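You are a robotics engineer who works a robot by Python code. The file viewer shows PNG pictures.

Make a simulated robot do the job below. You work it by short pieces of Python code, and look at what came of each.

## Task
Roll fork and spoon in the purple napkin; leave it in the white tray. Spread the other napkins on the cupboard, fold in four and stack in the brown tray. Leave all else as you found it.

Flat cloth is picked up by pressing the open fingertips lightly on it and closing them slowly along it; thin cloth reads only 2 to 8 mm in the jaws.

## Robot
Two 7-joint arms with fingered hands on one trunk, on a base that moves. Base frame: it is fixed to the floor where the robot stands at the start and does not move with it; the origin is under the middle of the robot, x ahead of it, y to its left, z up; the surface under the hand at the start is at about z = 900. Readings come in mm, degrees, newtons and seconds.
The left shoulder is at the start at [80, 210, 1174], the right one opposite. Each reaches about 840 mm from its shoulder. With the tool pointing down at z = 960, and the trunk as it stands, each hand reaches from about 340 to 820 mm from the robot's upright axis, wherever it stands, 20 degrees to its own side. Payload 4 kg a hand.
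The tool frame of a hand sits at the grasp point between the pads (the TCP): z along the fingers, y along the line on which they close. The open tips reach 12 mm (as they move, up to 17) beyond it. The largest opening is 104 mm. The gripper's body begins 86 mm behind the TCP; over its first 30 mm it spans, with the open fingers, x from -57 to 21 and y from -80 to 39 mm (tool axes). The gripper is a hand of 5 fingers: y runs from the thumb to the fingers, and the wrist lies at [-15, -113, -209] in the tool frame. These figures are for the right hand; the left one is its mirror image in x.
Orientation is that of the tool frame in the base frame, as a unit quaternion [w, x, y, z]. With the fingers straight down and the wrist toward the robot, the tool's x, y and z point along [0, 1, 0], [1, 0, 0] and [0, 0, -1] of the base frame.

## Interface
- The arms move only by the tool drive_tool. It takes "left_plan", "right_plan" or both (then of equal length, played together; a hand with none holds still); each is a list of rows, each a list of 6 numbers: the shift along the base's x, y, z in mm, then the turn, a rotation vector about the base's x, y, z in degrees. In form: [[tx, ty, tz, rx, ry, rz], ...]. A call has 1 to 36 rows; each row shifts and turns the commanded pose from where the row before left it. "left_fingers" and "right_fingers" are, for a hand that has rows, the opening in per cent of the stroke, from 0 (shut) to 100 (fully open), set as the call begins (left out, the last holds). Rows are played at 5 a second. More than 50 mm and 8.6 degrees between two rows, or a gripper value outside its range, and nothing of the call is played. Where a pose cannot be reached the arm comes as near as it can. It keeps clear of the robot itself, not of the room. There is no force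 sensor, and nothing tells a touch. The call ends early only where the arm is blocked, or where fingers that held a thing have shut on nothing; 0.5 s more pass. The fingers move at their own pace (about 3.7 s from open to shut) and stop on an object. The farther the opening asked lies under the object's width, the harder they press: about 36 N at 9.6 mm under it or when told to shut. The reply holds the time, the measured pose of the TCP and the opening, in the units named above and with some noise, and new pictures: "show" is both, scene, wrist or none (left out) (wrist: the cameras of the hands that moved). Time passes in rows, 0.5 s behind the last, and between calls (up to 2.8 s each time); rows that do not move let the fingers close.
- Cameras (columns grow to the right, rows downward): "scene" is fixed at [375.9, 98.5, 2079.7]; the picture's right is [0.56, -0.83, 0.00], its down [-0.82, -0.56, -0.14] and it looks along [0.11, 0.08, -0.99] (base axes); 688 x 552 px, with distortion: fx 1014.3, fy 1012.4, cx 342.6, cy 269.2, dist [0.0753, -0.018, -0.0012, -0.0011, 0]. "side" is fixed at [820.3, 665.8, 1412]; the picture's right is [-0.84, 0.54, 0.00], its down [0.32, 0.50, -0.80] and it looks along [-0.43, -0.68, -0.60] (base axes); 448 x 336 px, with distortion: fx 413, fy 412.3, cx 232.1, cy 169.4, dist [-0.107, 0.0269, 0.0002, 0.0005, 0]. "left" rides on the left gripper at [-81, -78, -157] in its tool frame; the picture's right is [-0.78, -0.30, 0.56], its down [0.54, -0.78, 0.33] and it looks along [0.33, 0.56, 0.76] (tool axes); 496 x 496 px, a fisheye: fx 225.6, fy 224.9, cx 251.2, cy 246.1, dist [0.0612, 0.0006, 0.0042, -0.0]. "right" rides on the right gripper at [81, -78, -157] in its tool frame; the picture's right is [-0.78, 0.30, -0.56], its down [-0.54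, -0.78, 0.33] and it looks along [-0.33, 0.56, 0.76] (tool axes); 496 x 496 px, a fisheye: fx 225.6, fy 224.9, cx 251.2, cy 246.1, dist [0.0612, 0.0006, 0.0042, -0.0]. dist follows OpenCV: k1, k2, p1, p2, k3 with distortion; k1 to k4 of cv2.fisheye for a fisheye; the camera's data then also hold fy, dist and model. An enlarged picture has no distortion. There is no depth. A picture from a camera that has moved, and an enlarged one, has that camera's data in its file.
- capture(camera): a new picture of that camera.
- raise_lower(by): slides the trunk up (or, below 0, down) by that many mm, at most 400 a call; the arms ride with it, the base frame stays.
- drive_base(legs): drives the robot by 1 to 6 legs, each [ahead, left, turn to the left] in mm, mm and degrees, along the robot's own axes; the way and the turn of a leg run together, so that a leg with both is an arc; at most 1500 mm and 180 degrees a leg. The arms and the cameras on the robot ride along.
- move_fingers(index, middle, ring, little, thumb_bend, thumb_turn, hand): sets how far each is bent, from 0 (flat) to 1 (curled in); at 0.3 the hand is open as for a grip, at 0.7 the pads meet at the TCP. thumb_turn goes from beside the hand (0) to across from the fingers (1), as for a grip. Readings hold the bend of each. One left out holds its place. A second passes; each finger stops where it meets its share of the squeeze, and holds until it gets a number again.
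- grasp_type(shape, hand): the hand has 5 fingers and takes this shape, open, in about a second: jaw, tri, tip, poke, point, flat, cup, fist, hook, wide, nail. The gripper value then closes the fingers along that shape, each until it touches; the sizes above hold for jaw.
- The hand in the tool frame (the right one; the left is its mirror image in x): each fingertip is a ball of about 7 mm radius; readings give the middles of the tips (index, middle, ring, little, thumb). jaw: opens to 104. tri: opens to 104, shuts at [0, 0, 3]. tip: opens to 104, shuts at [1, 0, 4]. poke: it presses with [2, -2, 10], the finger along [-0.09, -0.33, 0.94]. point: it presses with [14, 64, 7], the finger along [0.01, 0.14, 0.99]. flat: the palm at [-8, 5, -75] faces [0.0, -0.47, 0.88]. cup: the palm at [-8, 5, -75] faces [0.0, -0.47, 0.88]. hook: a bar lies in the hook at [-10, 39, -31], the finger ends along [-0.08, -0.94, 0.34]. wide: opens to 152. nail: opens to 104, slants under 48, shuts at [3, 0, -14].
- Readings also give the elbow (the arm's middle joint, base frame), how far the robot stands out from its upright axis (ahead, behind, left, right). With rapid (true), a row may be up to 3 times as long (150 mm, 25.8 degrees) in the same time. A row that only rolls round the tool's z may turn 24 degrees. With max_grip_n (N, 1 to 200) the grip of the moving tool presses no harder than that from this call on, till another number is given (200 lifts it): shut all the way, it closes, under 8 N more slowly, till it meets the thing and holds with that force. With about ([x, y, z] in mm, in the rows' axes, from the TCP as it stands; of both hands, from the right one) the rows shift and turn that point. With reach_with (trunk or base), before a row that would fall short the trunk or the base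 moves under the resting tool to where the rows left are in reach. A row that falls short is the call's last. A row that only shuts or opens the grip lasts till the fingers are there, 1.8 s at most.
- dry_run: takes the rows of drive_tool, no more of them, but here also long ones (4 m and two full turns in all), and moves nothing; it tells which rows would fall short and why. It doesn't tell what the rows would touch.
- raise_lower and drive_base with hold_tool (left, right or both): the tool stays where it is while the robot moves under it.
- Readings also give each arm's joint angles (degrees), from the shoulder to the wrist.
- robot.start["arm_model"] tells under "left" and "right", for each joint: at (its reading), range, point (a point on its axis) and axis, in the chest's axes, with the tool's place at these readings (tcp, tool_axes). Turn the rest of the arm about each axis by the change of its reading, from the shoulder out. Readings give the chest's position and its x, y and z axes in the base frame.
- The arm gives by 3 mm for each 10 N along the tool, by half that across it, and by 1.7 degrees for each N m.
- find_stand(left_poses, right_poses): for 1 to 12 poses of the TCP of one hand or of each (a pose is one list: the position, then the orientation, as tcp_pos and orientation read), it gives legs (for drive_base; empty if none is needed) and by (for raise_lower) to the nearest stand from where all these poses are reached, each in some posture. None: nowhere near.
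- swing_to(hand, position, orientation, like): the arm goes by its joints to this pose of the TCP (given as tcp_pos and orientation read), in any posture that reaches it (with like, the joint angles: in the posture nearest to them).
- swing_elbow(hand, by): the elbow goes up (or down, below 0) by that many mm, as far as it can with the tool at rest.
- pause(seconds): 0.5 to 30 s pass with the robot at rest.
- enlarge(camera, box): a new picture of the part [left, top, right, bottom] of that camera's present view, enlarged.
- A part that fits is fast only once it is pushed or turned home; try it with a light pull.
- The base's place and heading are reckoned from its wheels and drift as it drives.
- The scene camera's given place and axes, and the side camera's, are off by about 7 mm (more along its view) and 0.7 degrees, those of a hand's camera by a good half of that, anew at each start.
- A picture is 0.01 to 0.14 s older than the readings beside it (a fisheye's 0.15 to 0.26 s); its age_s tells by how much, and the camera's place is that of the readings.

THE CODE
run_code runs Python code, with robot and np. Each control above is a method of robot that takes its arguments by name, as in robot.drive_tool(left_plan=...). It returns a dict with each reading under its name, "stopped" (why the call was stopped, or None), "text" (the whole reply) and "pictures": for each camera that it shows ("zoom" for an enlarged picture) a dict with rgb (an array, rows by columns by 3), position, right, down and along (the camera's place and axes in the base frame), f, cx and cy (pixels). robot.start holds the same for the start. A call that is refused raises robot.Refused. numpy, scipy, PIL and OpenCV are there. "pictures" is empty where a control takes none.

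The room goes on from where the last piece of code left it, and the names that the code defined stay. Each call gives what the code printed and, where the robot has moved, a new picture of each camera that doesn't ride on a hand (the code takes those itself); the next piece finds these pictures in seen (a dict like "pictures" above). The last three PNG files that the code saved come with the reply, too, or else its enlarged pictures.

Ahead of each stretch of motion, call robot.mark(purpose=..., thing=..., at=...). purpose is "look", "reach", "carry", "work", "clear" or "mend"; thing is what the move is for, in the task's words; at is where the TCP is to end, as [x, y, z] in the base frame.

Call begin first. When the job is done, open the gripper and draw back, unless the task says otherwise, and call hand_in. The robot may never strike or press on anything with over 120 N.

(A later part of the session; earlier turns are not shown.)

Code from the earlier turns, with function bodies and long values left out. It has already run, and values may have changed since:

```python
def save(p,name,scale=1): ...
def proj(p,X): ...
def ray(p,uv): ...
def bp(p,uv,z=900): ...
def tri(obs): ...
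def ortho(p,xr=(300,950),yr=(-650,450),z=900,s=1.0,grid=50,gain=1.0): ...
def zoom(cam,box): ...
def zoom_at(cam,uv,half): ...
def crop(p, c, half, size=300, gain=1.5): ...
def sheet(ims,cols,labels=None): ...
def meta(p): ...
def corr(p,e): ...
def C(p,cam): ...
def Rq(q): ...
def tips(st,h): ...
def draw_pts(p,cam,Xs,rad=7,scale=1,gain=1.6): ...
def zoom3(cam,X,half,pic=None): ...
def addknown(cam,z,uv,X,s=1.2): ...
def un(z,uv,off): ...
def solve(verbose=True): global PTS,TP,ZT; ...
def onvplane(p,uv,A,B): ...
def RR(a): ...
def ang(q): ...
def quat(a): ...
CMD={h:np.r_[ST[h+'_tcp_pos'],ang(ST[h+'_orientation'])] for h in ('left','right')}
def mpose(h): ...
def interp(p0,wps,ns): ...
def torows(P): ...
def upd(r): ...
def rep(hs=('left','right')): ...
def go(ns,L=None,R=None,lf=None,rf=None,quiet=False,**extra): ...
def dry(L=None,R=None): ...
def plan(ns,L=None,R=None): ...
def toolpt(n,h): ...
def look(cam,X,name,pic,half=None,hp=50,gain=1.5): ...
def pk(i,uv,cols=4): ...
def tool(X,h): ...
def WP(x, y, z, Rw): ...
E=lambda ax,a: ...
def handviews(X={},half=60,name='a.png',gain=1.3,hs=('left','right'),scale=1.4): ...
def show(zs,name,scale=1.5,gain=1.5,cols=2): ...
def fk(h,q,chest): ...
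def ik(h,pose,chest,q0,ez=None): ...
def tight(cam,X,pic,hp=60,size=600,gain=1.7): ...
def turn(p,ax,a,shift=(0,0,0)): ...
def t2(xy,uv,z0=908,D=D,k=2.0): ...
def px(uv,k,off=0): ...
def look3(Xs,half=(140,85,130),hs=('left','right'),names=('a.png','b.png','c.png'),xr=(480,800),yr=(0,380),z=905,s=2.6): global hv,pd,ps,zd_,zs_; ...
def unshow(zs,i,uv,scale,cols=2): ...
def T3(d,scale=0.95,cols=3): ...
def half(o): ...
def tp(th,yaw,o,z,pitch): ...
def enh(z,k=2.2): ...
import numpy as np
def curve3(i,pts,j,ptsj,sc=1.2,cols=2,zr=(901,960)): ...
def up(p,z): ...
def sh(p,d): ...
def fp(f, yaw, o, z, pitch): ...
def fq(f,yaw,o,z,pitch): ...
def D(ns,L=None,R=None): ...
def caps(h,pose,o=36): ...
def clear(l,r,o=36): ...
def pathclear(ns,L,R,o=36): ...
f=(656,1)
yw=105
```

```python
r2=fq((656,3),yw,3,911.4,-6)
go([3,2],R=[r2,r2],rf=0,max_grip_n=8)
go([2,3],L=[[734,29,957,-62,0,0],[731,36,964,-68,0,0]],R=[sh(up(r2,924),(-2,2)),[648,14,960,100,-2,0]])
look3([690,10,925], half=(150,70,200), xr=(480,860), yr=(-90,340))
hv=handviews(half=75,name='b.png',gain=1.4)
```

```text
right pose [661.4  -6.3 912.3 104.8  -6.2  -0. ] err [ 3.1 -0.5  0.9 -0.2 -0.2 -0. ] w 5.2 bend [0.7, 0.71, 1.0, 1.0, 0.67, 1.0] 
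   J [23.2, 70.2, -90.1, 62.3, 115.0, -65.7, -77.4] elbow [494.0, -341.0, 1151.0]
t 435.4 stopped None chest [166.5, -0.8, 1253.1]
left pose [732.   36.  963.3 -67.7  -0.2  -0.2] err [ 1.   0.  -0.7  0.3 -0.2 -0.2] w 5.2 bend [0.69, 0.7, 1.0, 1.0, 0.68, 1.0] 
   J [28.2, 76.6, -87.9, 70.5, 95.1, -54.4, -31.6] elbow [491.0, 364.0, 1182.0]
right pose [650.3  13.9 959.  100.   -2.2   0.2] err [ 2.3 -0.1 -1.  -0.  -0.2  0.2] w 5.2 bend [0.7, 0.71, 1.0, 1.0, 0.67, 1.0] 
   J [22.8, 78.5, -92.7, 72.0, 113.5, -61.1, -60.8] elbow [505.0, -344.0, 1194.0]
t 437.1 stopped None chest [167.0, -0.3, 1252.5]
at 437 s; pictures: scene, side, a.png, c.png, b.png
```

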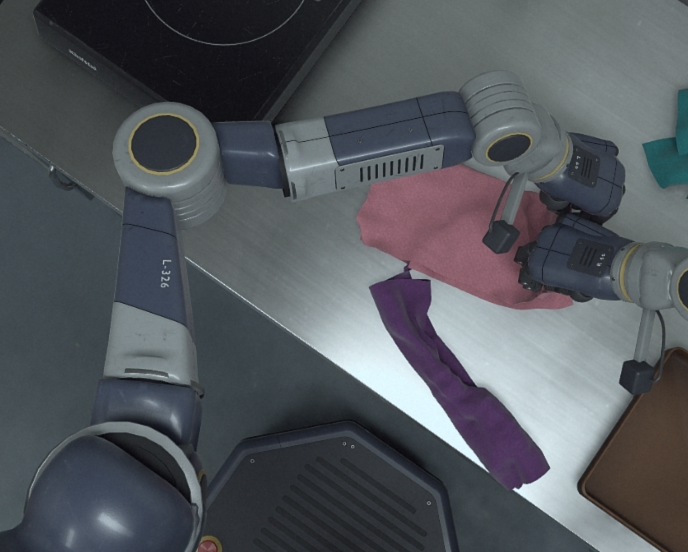

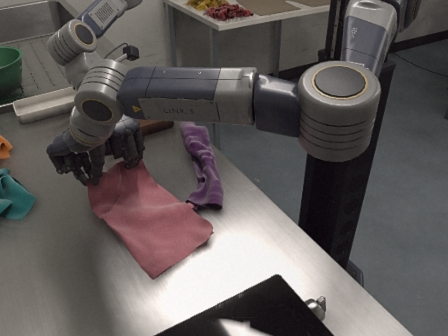

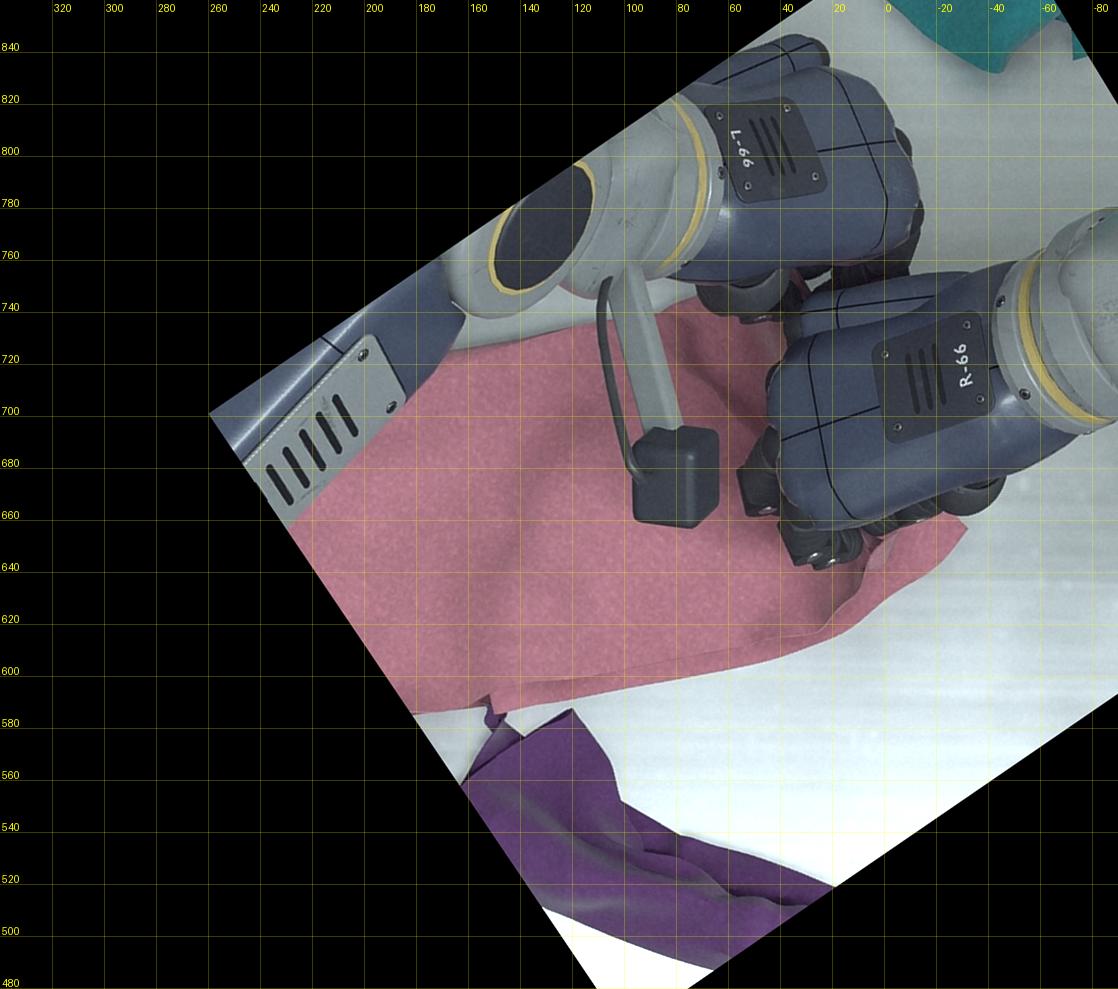

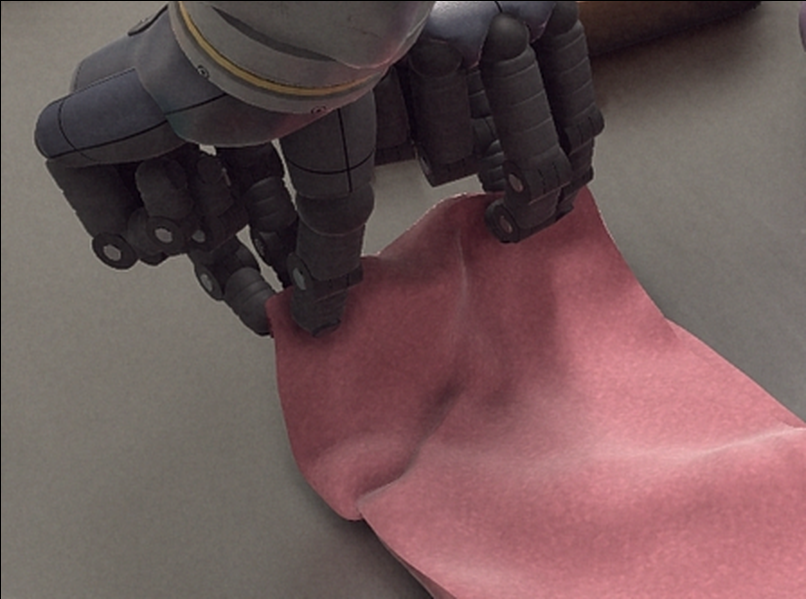

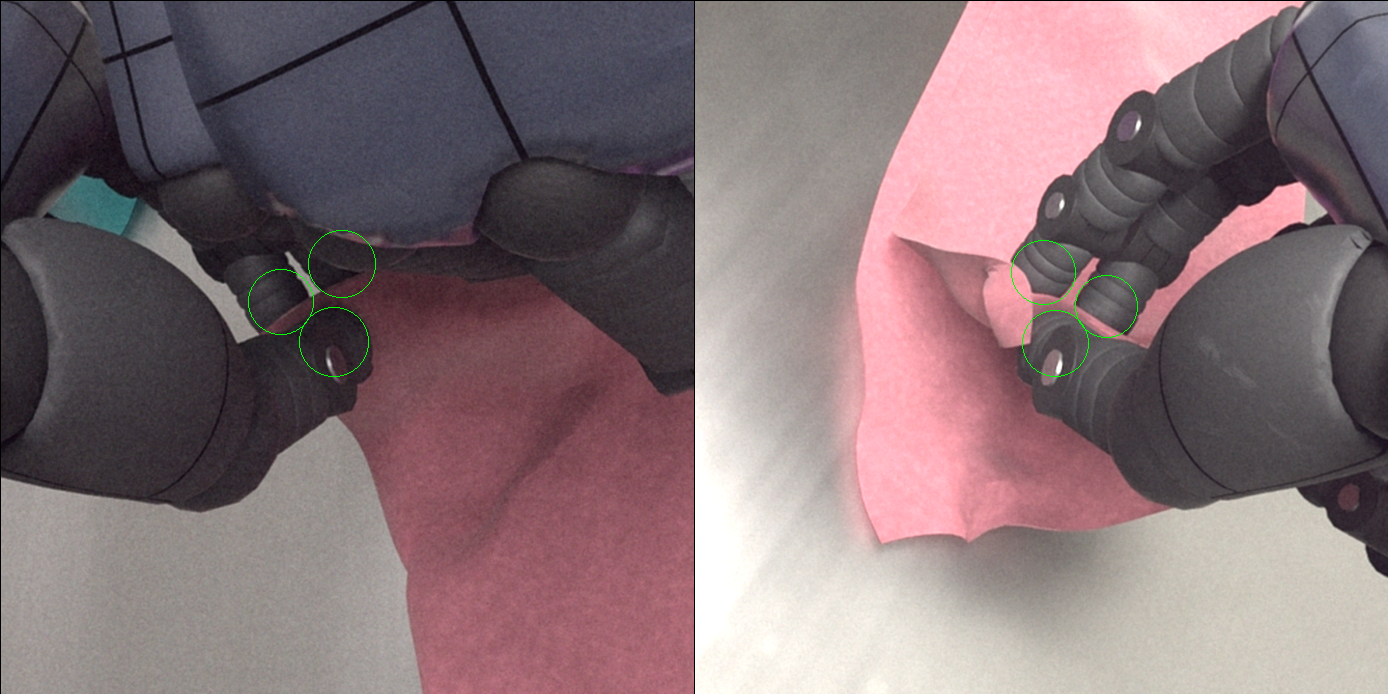

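```python
print(clear(CMD['left'],CMD['right'],0))
for lp in ([736,14,930,-70,0,0],[736,16,935,-60,0,0],[734,28,956,-60,0,0]):
    print(lp,[(yw,clear(lp,tp(t,yw,42,911,0),30)[0],clear(lp,fq((np.array(t)+58*np.array([np.cos(np.radians(yw)),np.sin(np.radians(yw))])),yw,0,911,0),0)[0]) for t,yw in [((650,-26),100),((645,-28),90),((640,-28),80)]])
```

```text
(np.float64(5.5), 0, 2)
[736, 14, 930, -70, 0, 0] [(100, np.float64(10.2), np.float64(9.5)), (90, np.float64(10.7), np.float64(2.3)), (80, np.float64(12.5), np.float64(-2.4))]
[736, 16, 935, -60, 0, 0] [(100, np.float64(4.0), np.float64(3.9)), (90, np.float64(5.4), np.float64(-2.5)), (80, np.float64(8.9), np.float64(-7.3))]
[734, 28, 956, -60, 0, 0] [(100, np.float64(8.8), np.float64(7.8)), (90, np.float64(11.3), np.float64(1.2)), (80, np.float64(15.5), np.float64(-3.2))]
at 437 s; pictures: none, as the robot has not moved
```

```python
L=[[736,16,938,-72,0,0],[738,6,919,-75,0,0]]; R=[[646,-4,938,98,-1,0],[643,-16,922,96,-1,0]]
print(pathclear([3,3],L,R,0))
go([3,3],L=L,R=R,quiet=True)
R=[[641,-20,927,96,-1,0],tp((640,-30),96,42,936,-0.5)]
print(pathclear([4,4],None,R,42))
go([4,4],R=R,rf=42)
look3([690,10,925], half=(150,70,200), xr=(480,860), yr=(-90,340))
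hv=handviews(half=75,name='b.png',gain=1.4)
```

```text
(np.float64(5.5), 0)
(np.float64(15.3), 0)
right pose [639.6  -1.2 935.1  95.8  -0.6  -0. ] err [ 2.7 -0.4 -0.9 -0.2 -0.1 -0. ] w 42.9 bend [0.53, 0.53, 0.95, 0.96, 0.53, 1.0] 
   J [26.7, 76.8, -96.3, 77.1, 109.0, -56.1, -55.7] elbow [494.0, -361.0, 1187.0]
t 441.4 stopped None chest [167.0, -0.6, 1253.4]
at 441 s; pictures: scene, side, a.png, c.png, b.png
```

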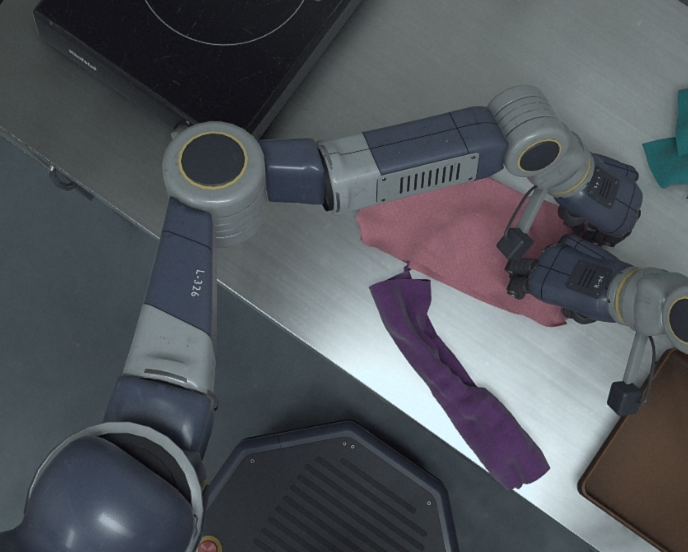

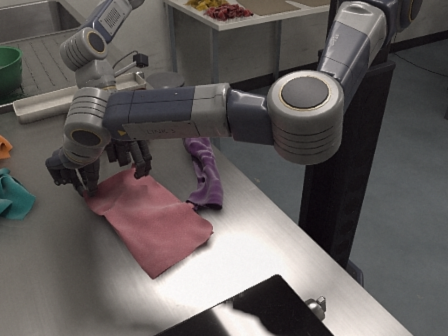

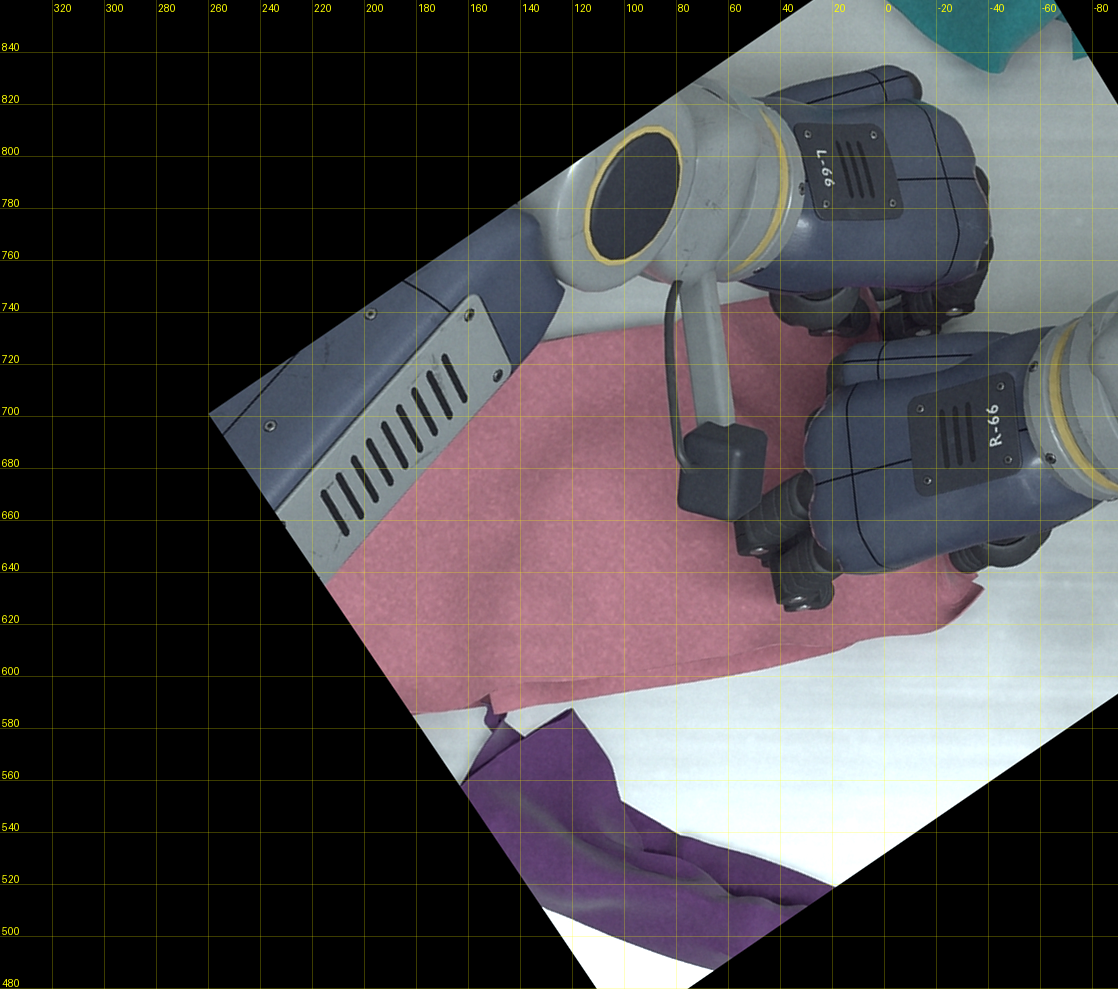

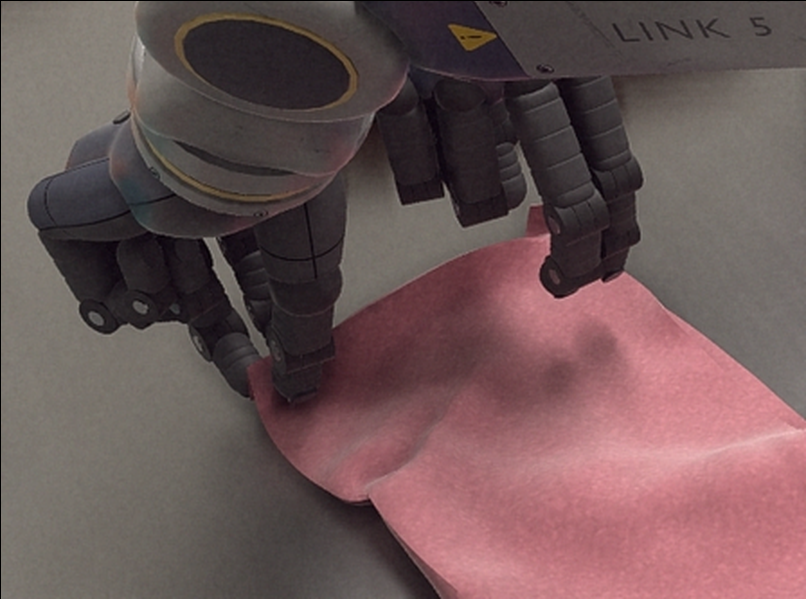

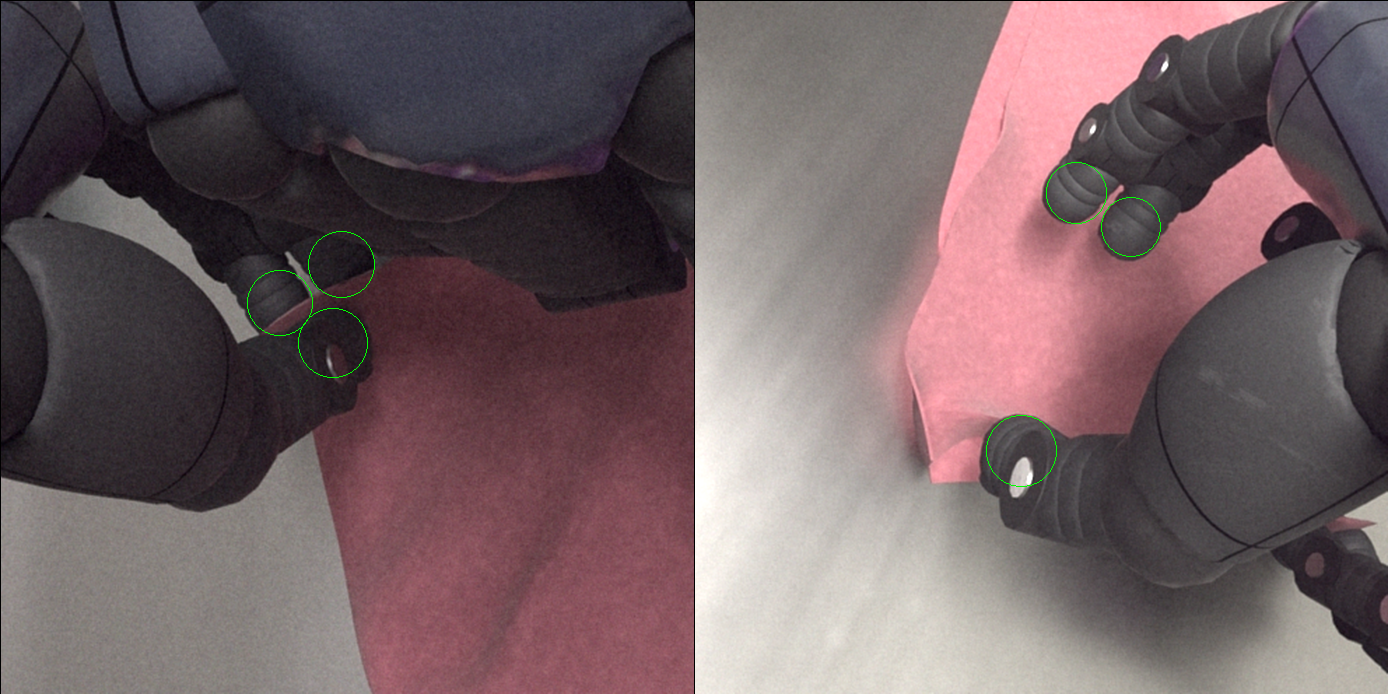

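```python
f=(629,28); yw=100
print([clear(CMD['left'],fq(f,yw,o,911,-0.5),o) for o in (38,12,0)])
go([3,1],R=[fq(f,yw,38,916,-0.5),fq(f,yw,38,910.6,-0.5)],rf=38,quiet=True)
hv=handviews(half=55,name='a.png',gain=1.4,hs=('right',))
go([5],R=[fq(f,yw,14,910.6,-0.5)],rf=14,max_grip_n=8)
hv=handviews(half=55,name='b.png',gain=1.4,hs=('right',))
```

```text
[(np.float64(24.0), 11, 2), (np.float64(23.0), 11, 2), (np.float64(23.8), 11, 2)]
right pose [633.9  13.4 911.9  99.9  -0.8   0. ] err [ 2.3 -0.   1.3 -0.1 -0.3  0. ] w 11.8 bend [0.7, 0.69, 0.98, 1.0, 0.65, 1.0] 
   J [23.2, 74.1, -96.9, 73.3, 109.5, -56.3, -60.9] elbow [500.0, -344.0, 1173.0]
t 444.1 stopped None chest [166.3, -0.7, 1253.0]
at 444 s; pictures: scene, side, a.png, b.png
```

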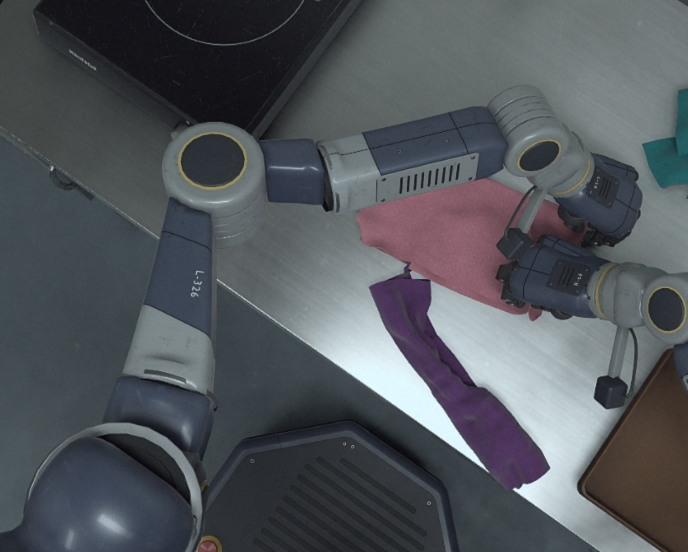

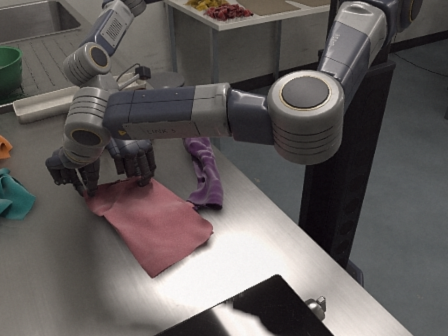

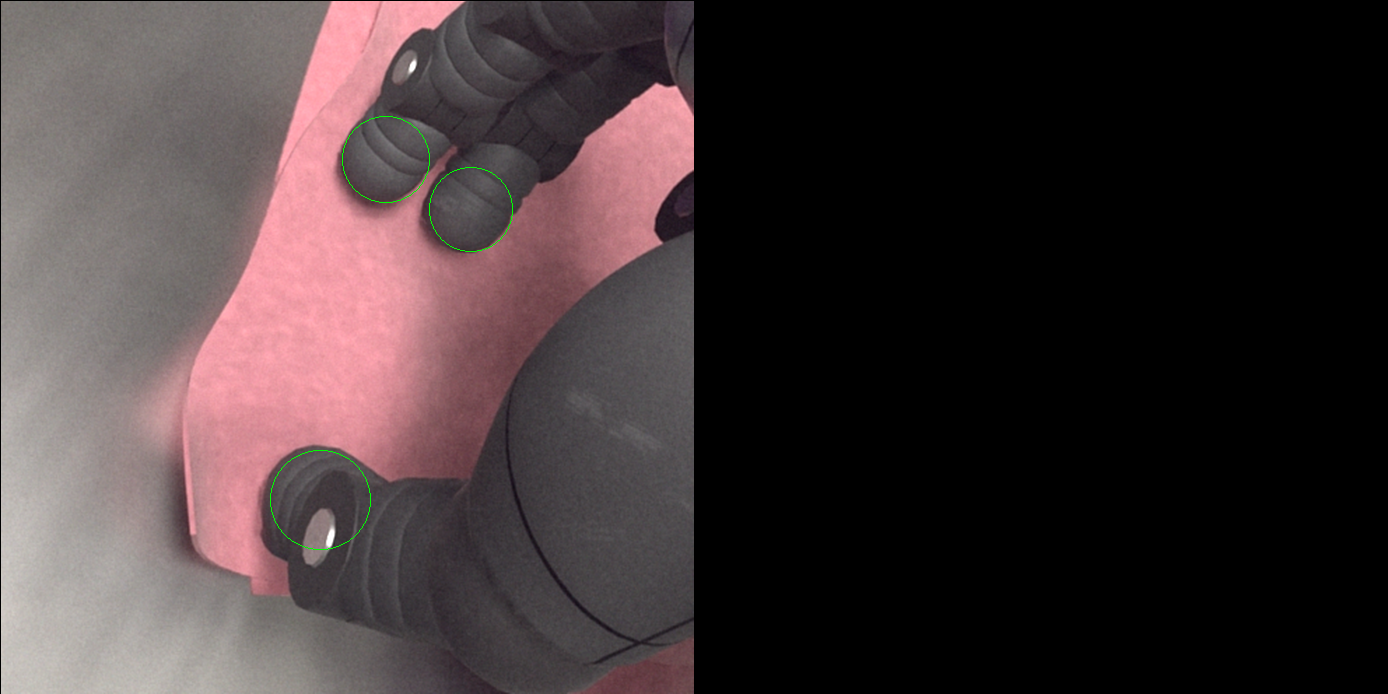

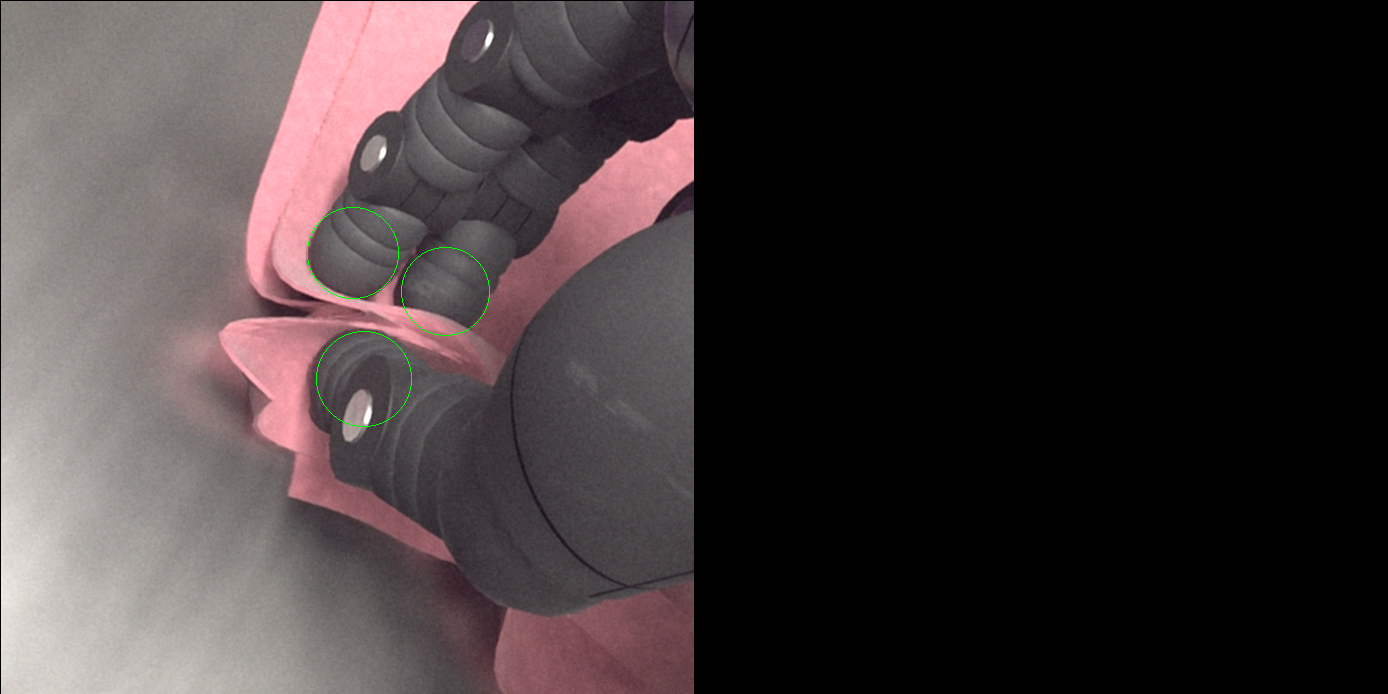

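```python
r2=fq(f,yw,5,911,-0.5)
go([2,2],R=[r2,r2],rf=0,max_grip_n=8)
robot.mark(purpose='work',thing='pink napkin: second fold, right end onto left end',at=[695,228,928])
L=[[737,10,930,-75,0,0],[731,34,962,-75,0,0]]; R=[sh(up(r2,922),(0,2)),[626,40,952,100,0,0]]
print(pathclear([2,3],L,R,0))
go([2,3],L=L,R=R)
look3([690,30,925], half=(150,70,200), xr=(480,860), yr=(-90,340))
hv=handviews(half=85,name='b.png',gain=1.4)
```

```text
right pose [633.7  18.1 912.3  99.9  -0.8   0. ] err [ 2.9  0.   1.3 -0.1 -0.3  0. ] w 8.1 bend [0.71, 0.7, 1.0, 1.0, 0.66, 1.0] 
   J [22.5, 74.1, -96.8, 73.1, 109.3, -56.1, -60.3] elbow [502.0, -341.0, 1173.0]
t 445.4 stopped None chest [166.6, -0.7, 1253.1]
(np.float64(22.0), 5)
left pose [732.2  34.2 961.1 -74.8  -0.3  -0. ] err [ 1.2  0.2 -0.9  0.2 -0.3 -0. ] w 5.2 bend [0.69, 0.7, 1.0, 1.0, 0.68, 1.0] 
   J [26.4, 75.5, -85.4, 66.4, 98.8, -58.6, -42.3] elbow [495.0, 355.0, 1175.0]
right pose [628.9  39.6 950.9  99.9  -0.1   0.1] err [ 2.9 -0.4 -1.1 -0.1 -0.1  0.1] w 6.3 bend [0.7, 0.7, 1.0, 1.0, 0.67, 1.0] 
   J [19.8, 79.4, -95.3, 75.6, 110.3, -57.1, -53.8] elbow [513.0, -330.0, 1199.0]
t 446.9 stopped None chest [167.0, -0.3, 1251.9]
at 447 s; pictures: scene, side, a.png, c.png, b.png
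```

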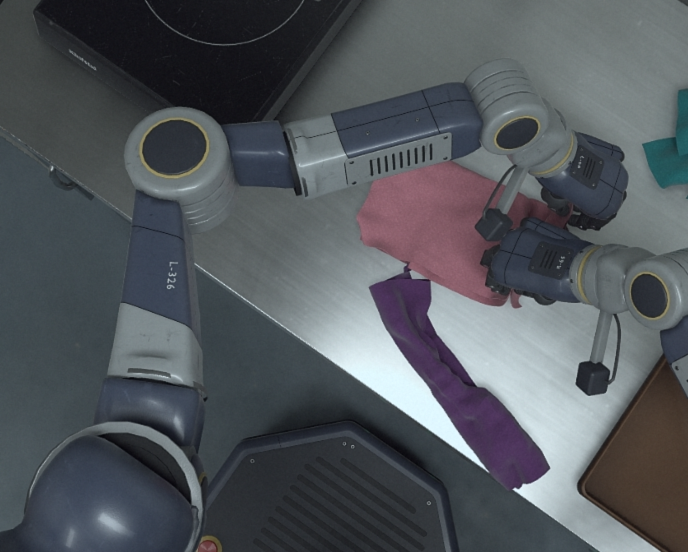

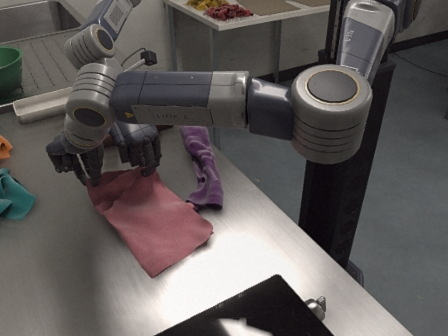

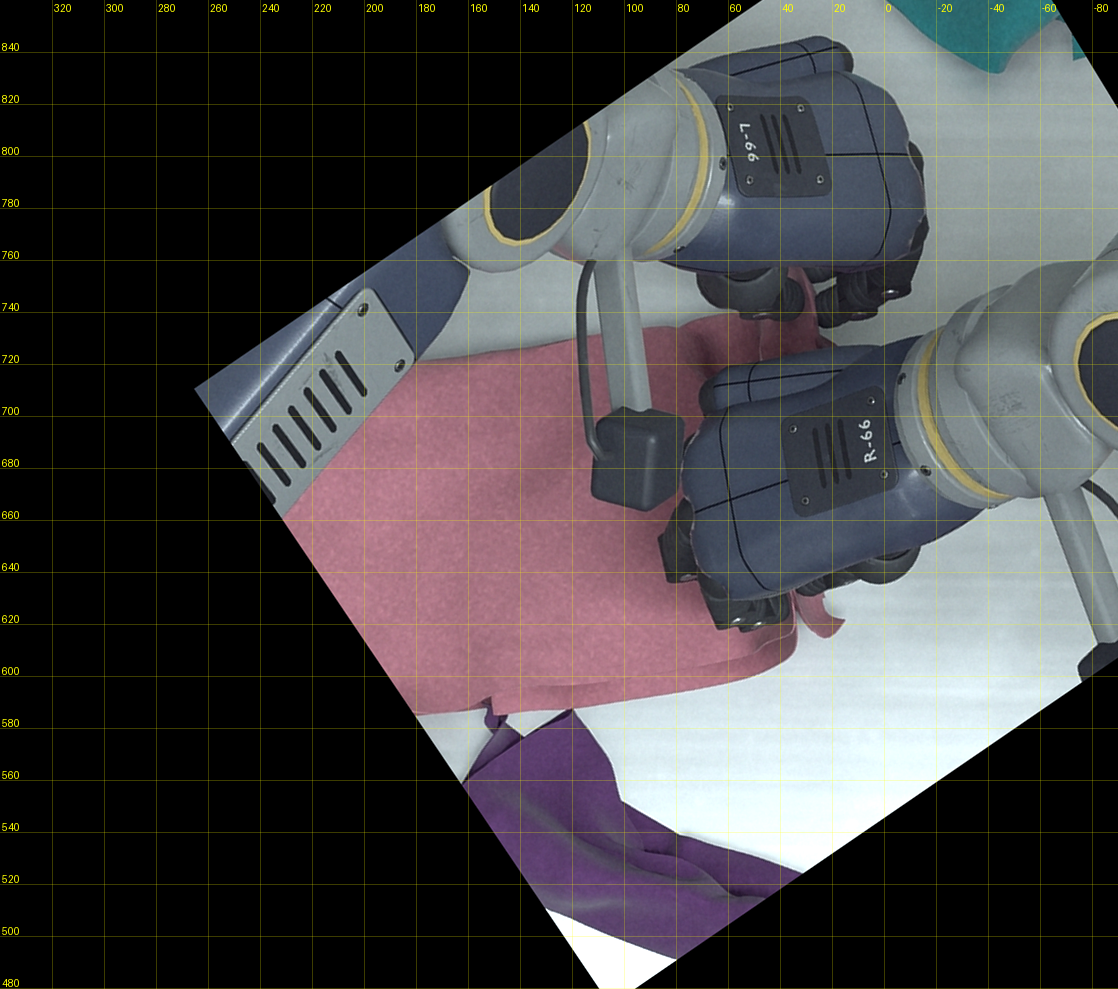

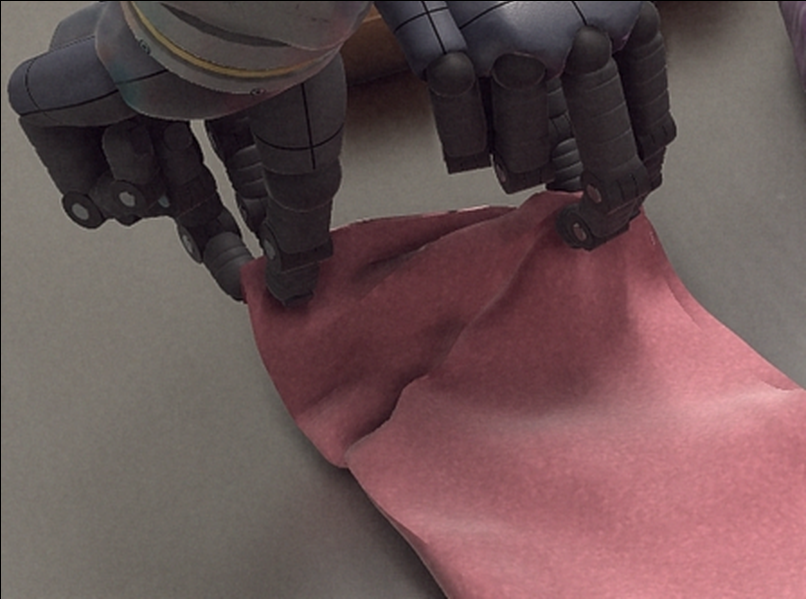

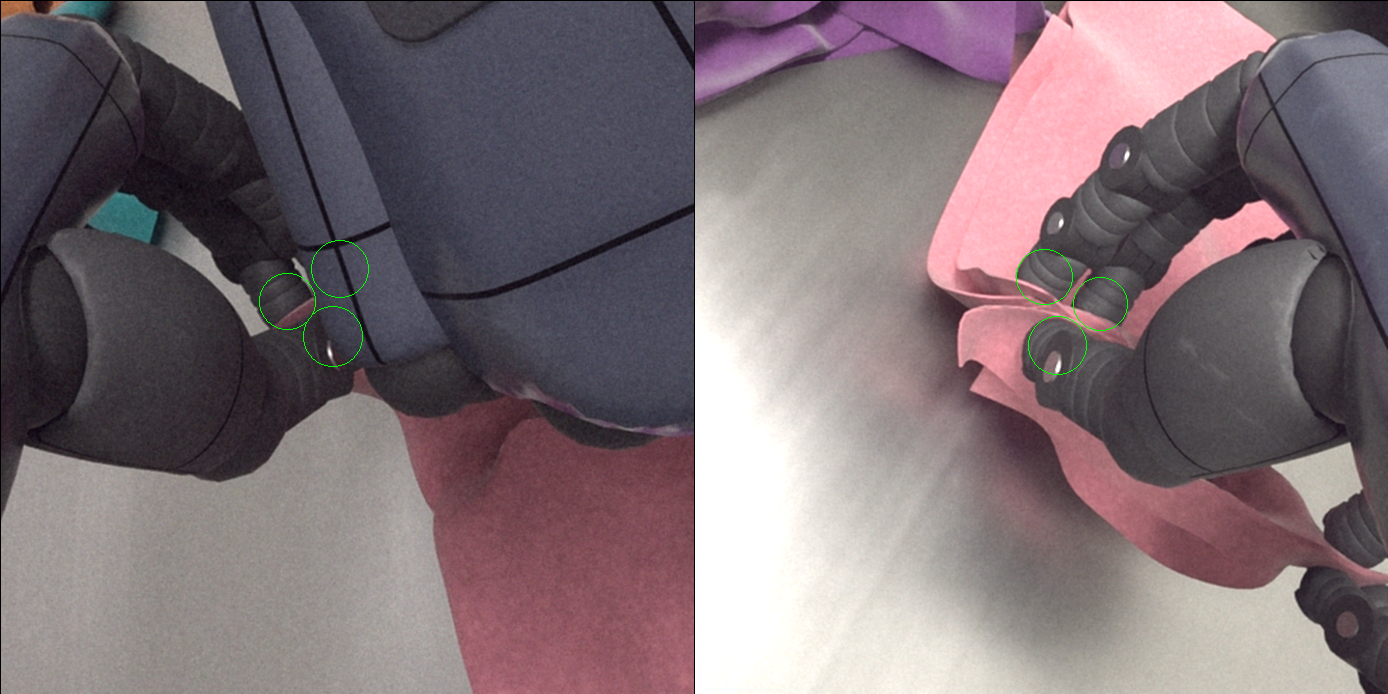

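```python
L=[[724,76,994,-76,0,0],[716,124,1004,-78,-3,0],[706,176,982,-79,-8,0],[699,212,948,-80,-12,0],[696,226,930,-80,-14,0]]
R=[[621,66,972,100,0,0],[616,98,980,100,0,0],[609,136,964,100,2,0],[604,162,942,100,4,0],[602,173,930,100,5,0]]
ns=[3,3,3,2,2]
print(pathclear(ns,L,R,0)); D(ns,L,R)
go(ns,L=L,R=R)
look3([650,180,920], half=(130,80,200), xr=(500,800), yr=(20,340))
hv=handviews(half=100,name='b.png',gain=1.4)
```

```text
(np.float64(18.9), 13)
['every row is in reach']
left pose [696.7 227.4 928.9 -79.7 -13.9  -0.3] err [ 0.7  1.4 -1.1  0.3  0.1 -0.3] w 5.2 bend [0.69, 0.7, 1.0, 1.0, 0.68, 1.0] 
   J [54.2, 63.5, -78.9, 62.1, 111.9, -75.2, -82.0] elbow [384.0, 437.0, 1115.0]
right pose [604.5 172.7 928.5 100.1   4.8  -0.1] err [ 2.5 -0.3 -1.5  0.1 -0.2 -0.1] w 3.7 bend [0.7, 0.69, 1.0, 1.0, 0.68, 1.0] 
   J [-6.0, 80.4, -97.5, 60.8, 106.0, -52.6, -41.3] elbow [539.0, -200.0, 1205.0]
t 450.7 stopped None chest [166.6, 1.1, 1251.9]
at 451 s; pictures: scene, side, a.png, c.png, b.png
```

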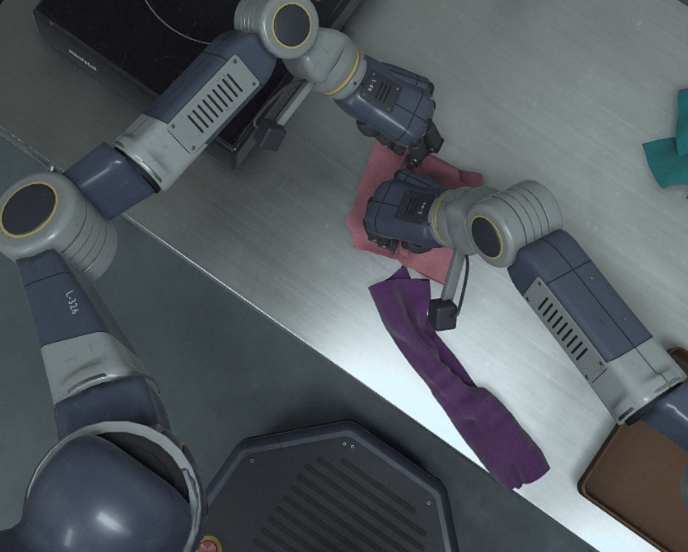

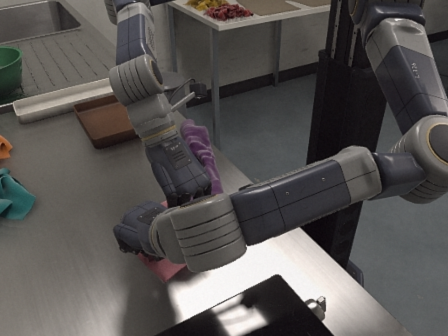

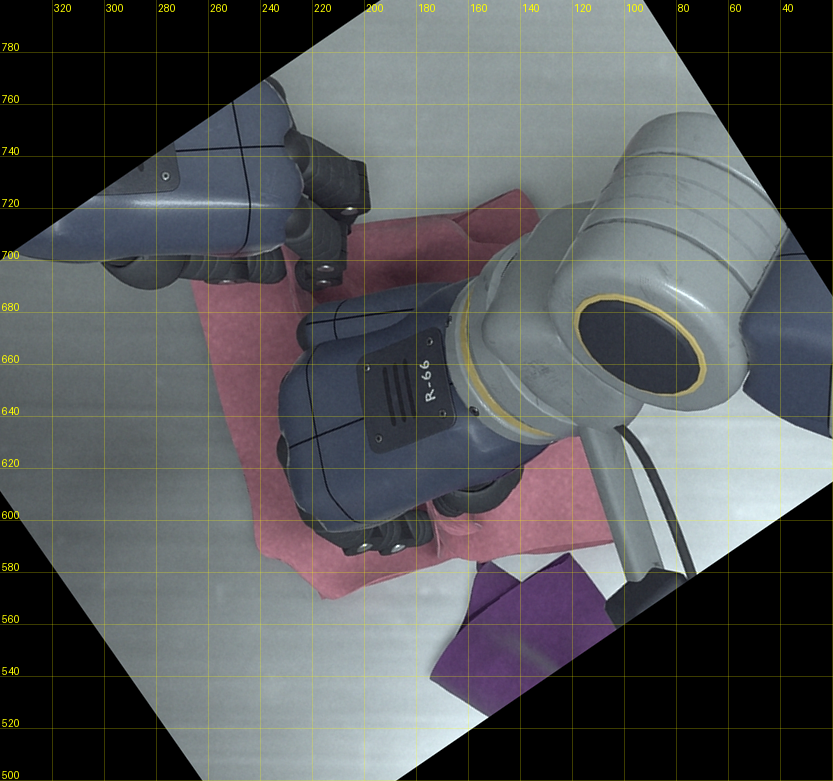

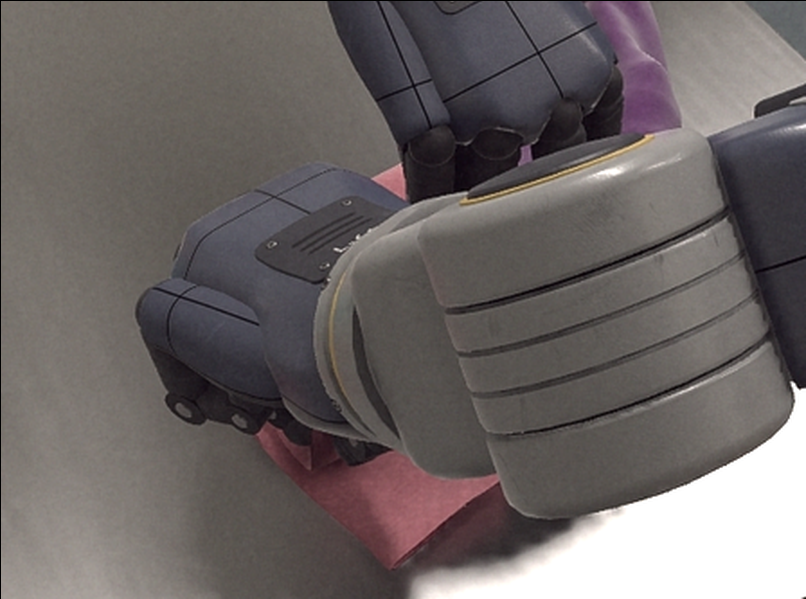

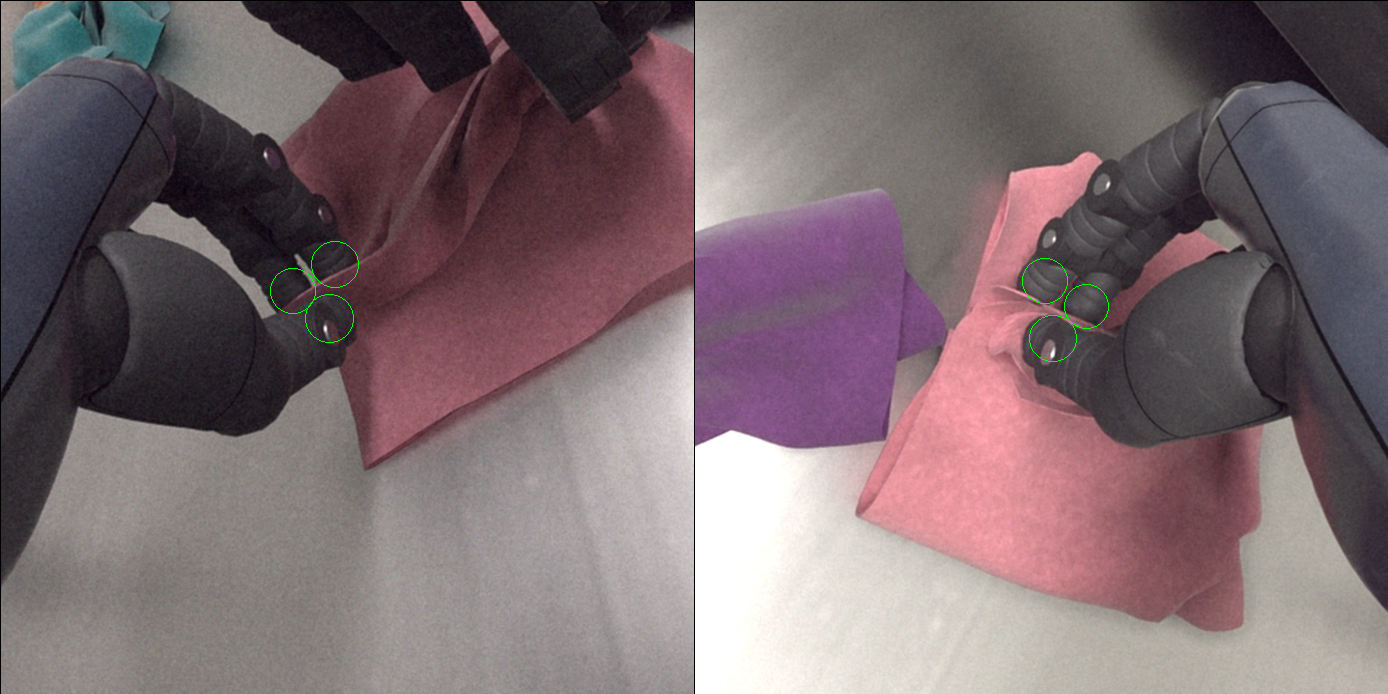

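```python
go([3,4],R=[[602,171,934,100,3,0],[604,160,952,100,0,0]],rf=40)
look3([650,180,920], half=(130,80,200), xr=(500,800), yr=(20,340))
hv=handviews(X={'left':[640,185,915],'right':[620,170,915]},half=85,name='b.png',gain=1.4)
```

```text
right pose [606.2 159.7 950.8 100.1   0.3   0.3] err [ 2.2 -0.3 -1.2  0.1  0.3  0.3] w 41.4 bend [0.54, 0.54, 0.95, 0.96, 0.54, 1.0] 
   J [-0.2, 80.1, -94.5, 65.7, 107.2, -52.6, -43.4] elbow [538.0, -230.0, 1202.0]
t 452.4 stopped None chest [166.6, 0.9, 1251.9]
at 452 s; pictures: scene, side, a.png, c.png, b.png
```

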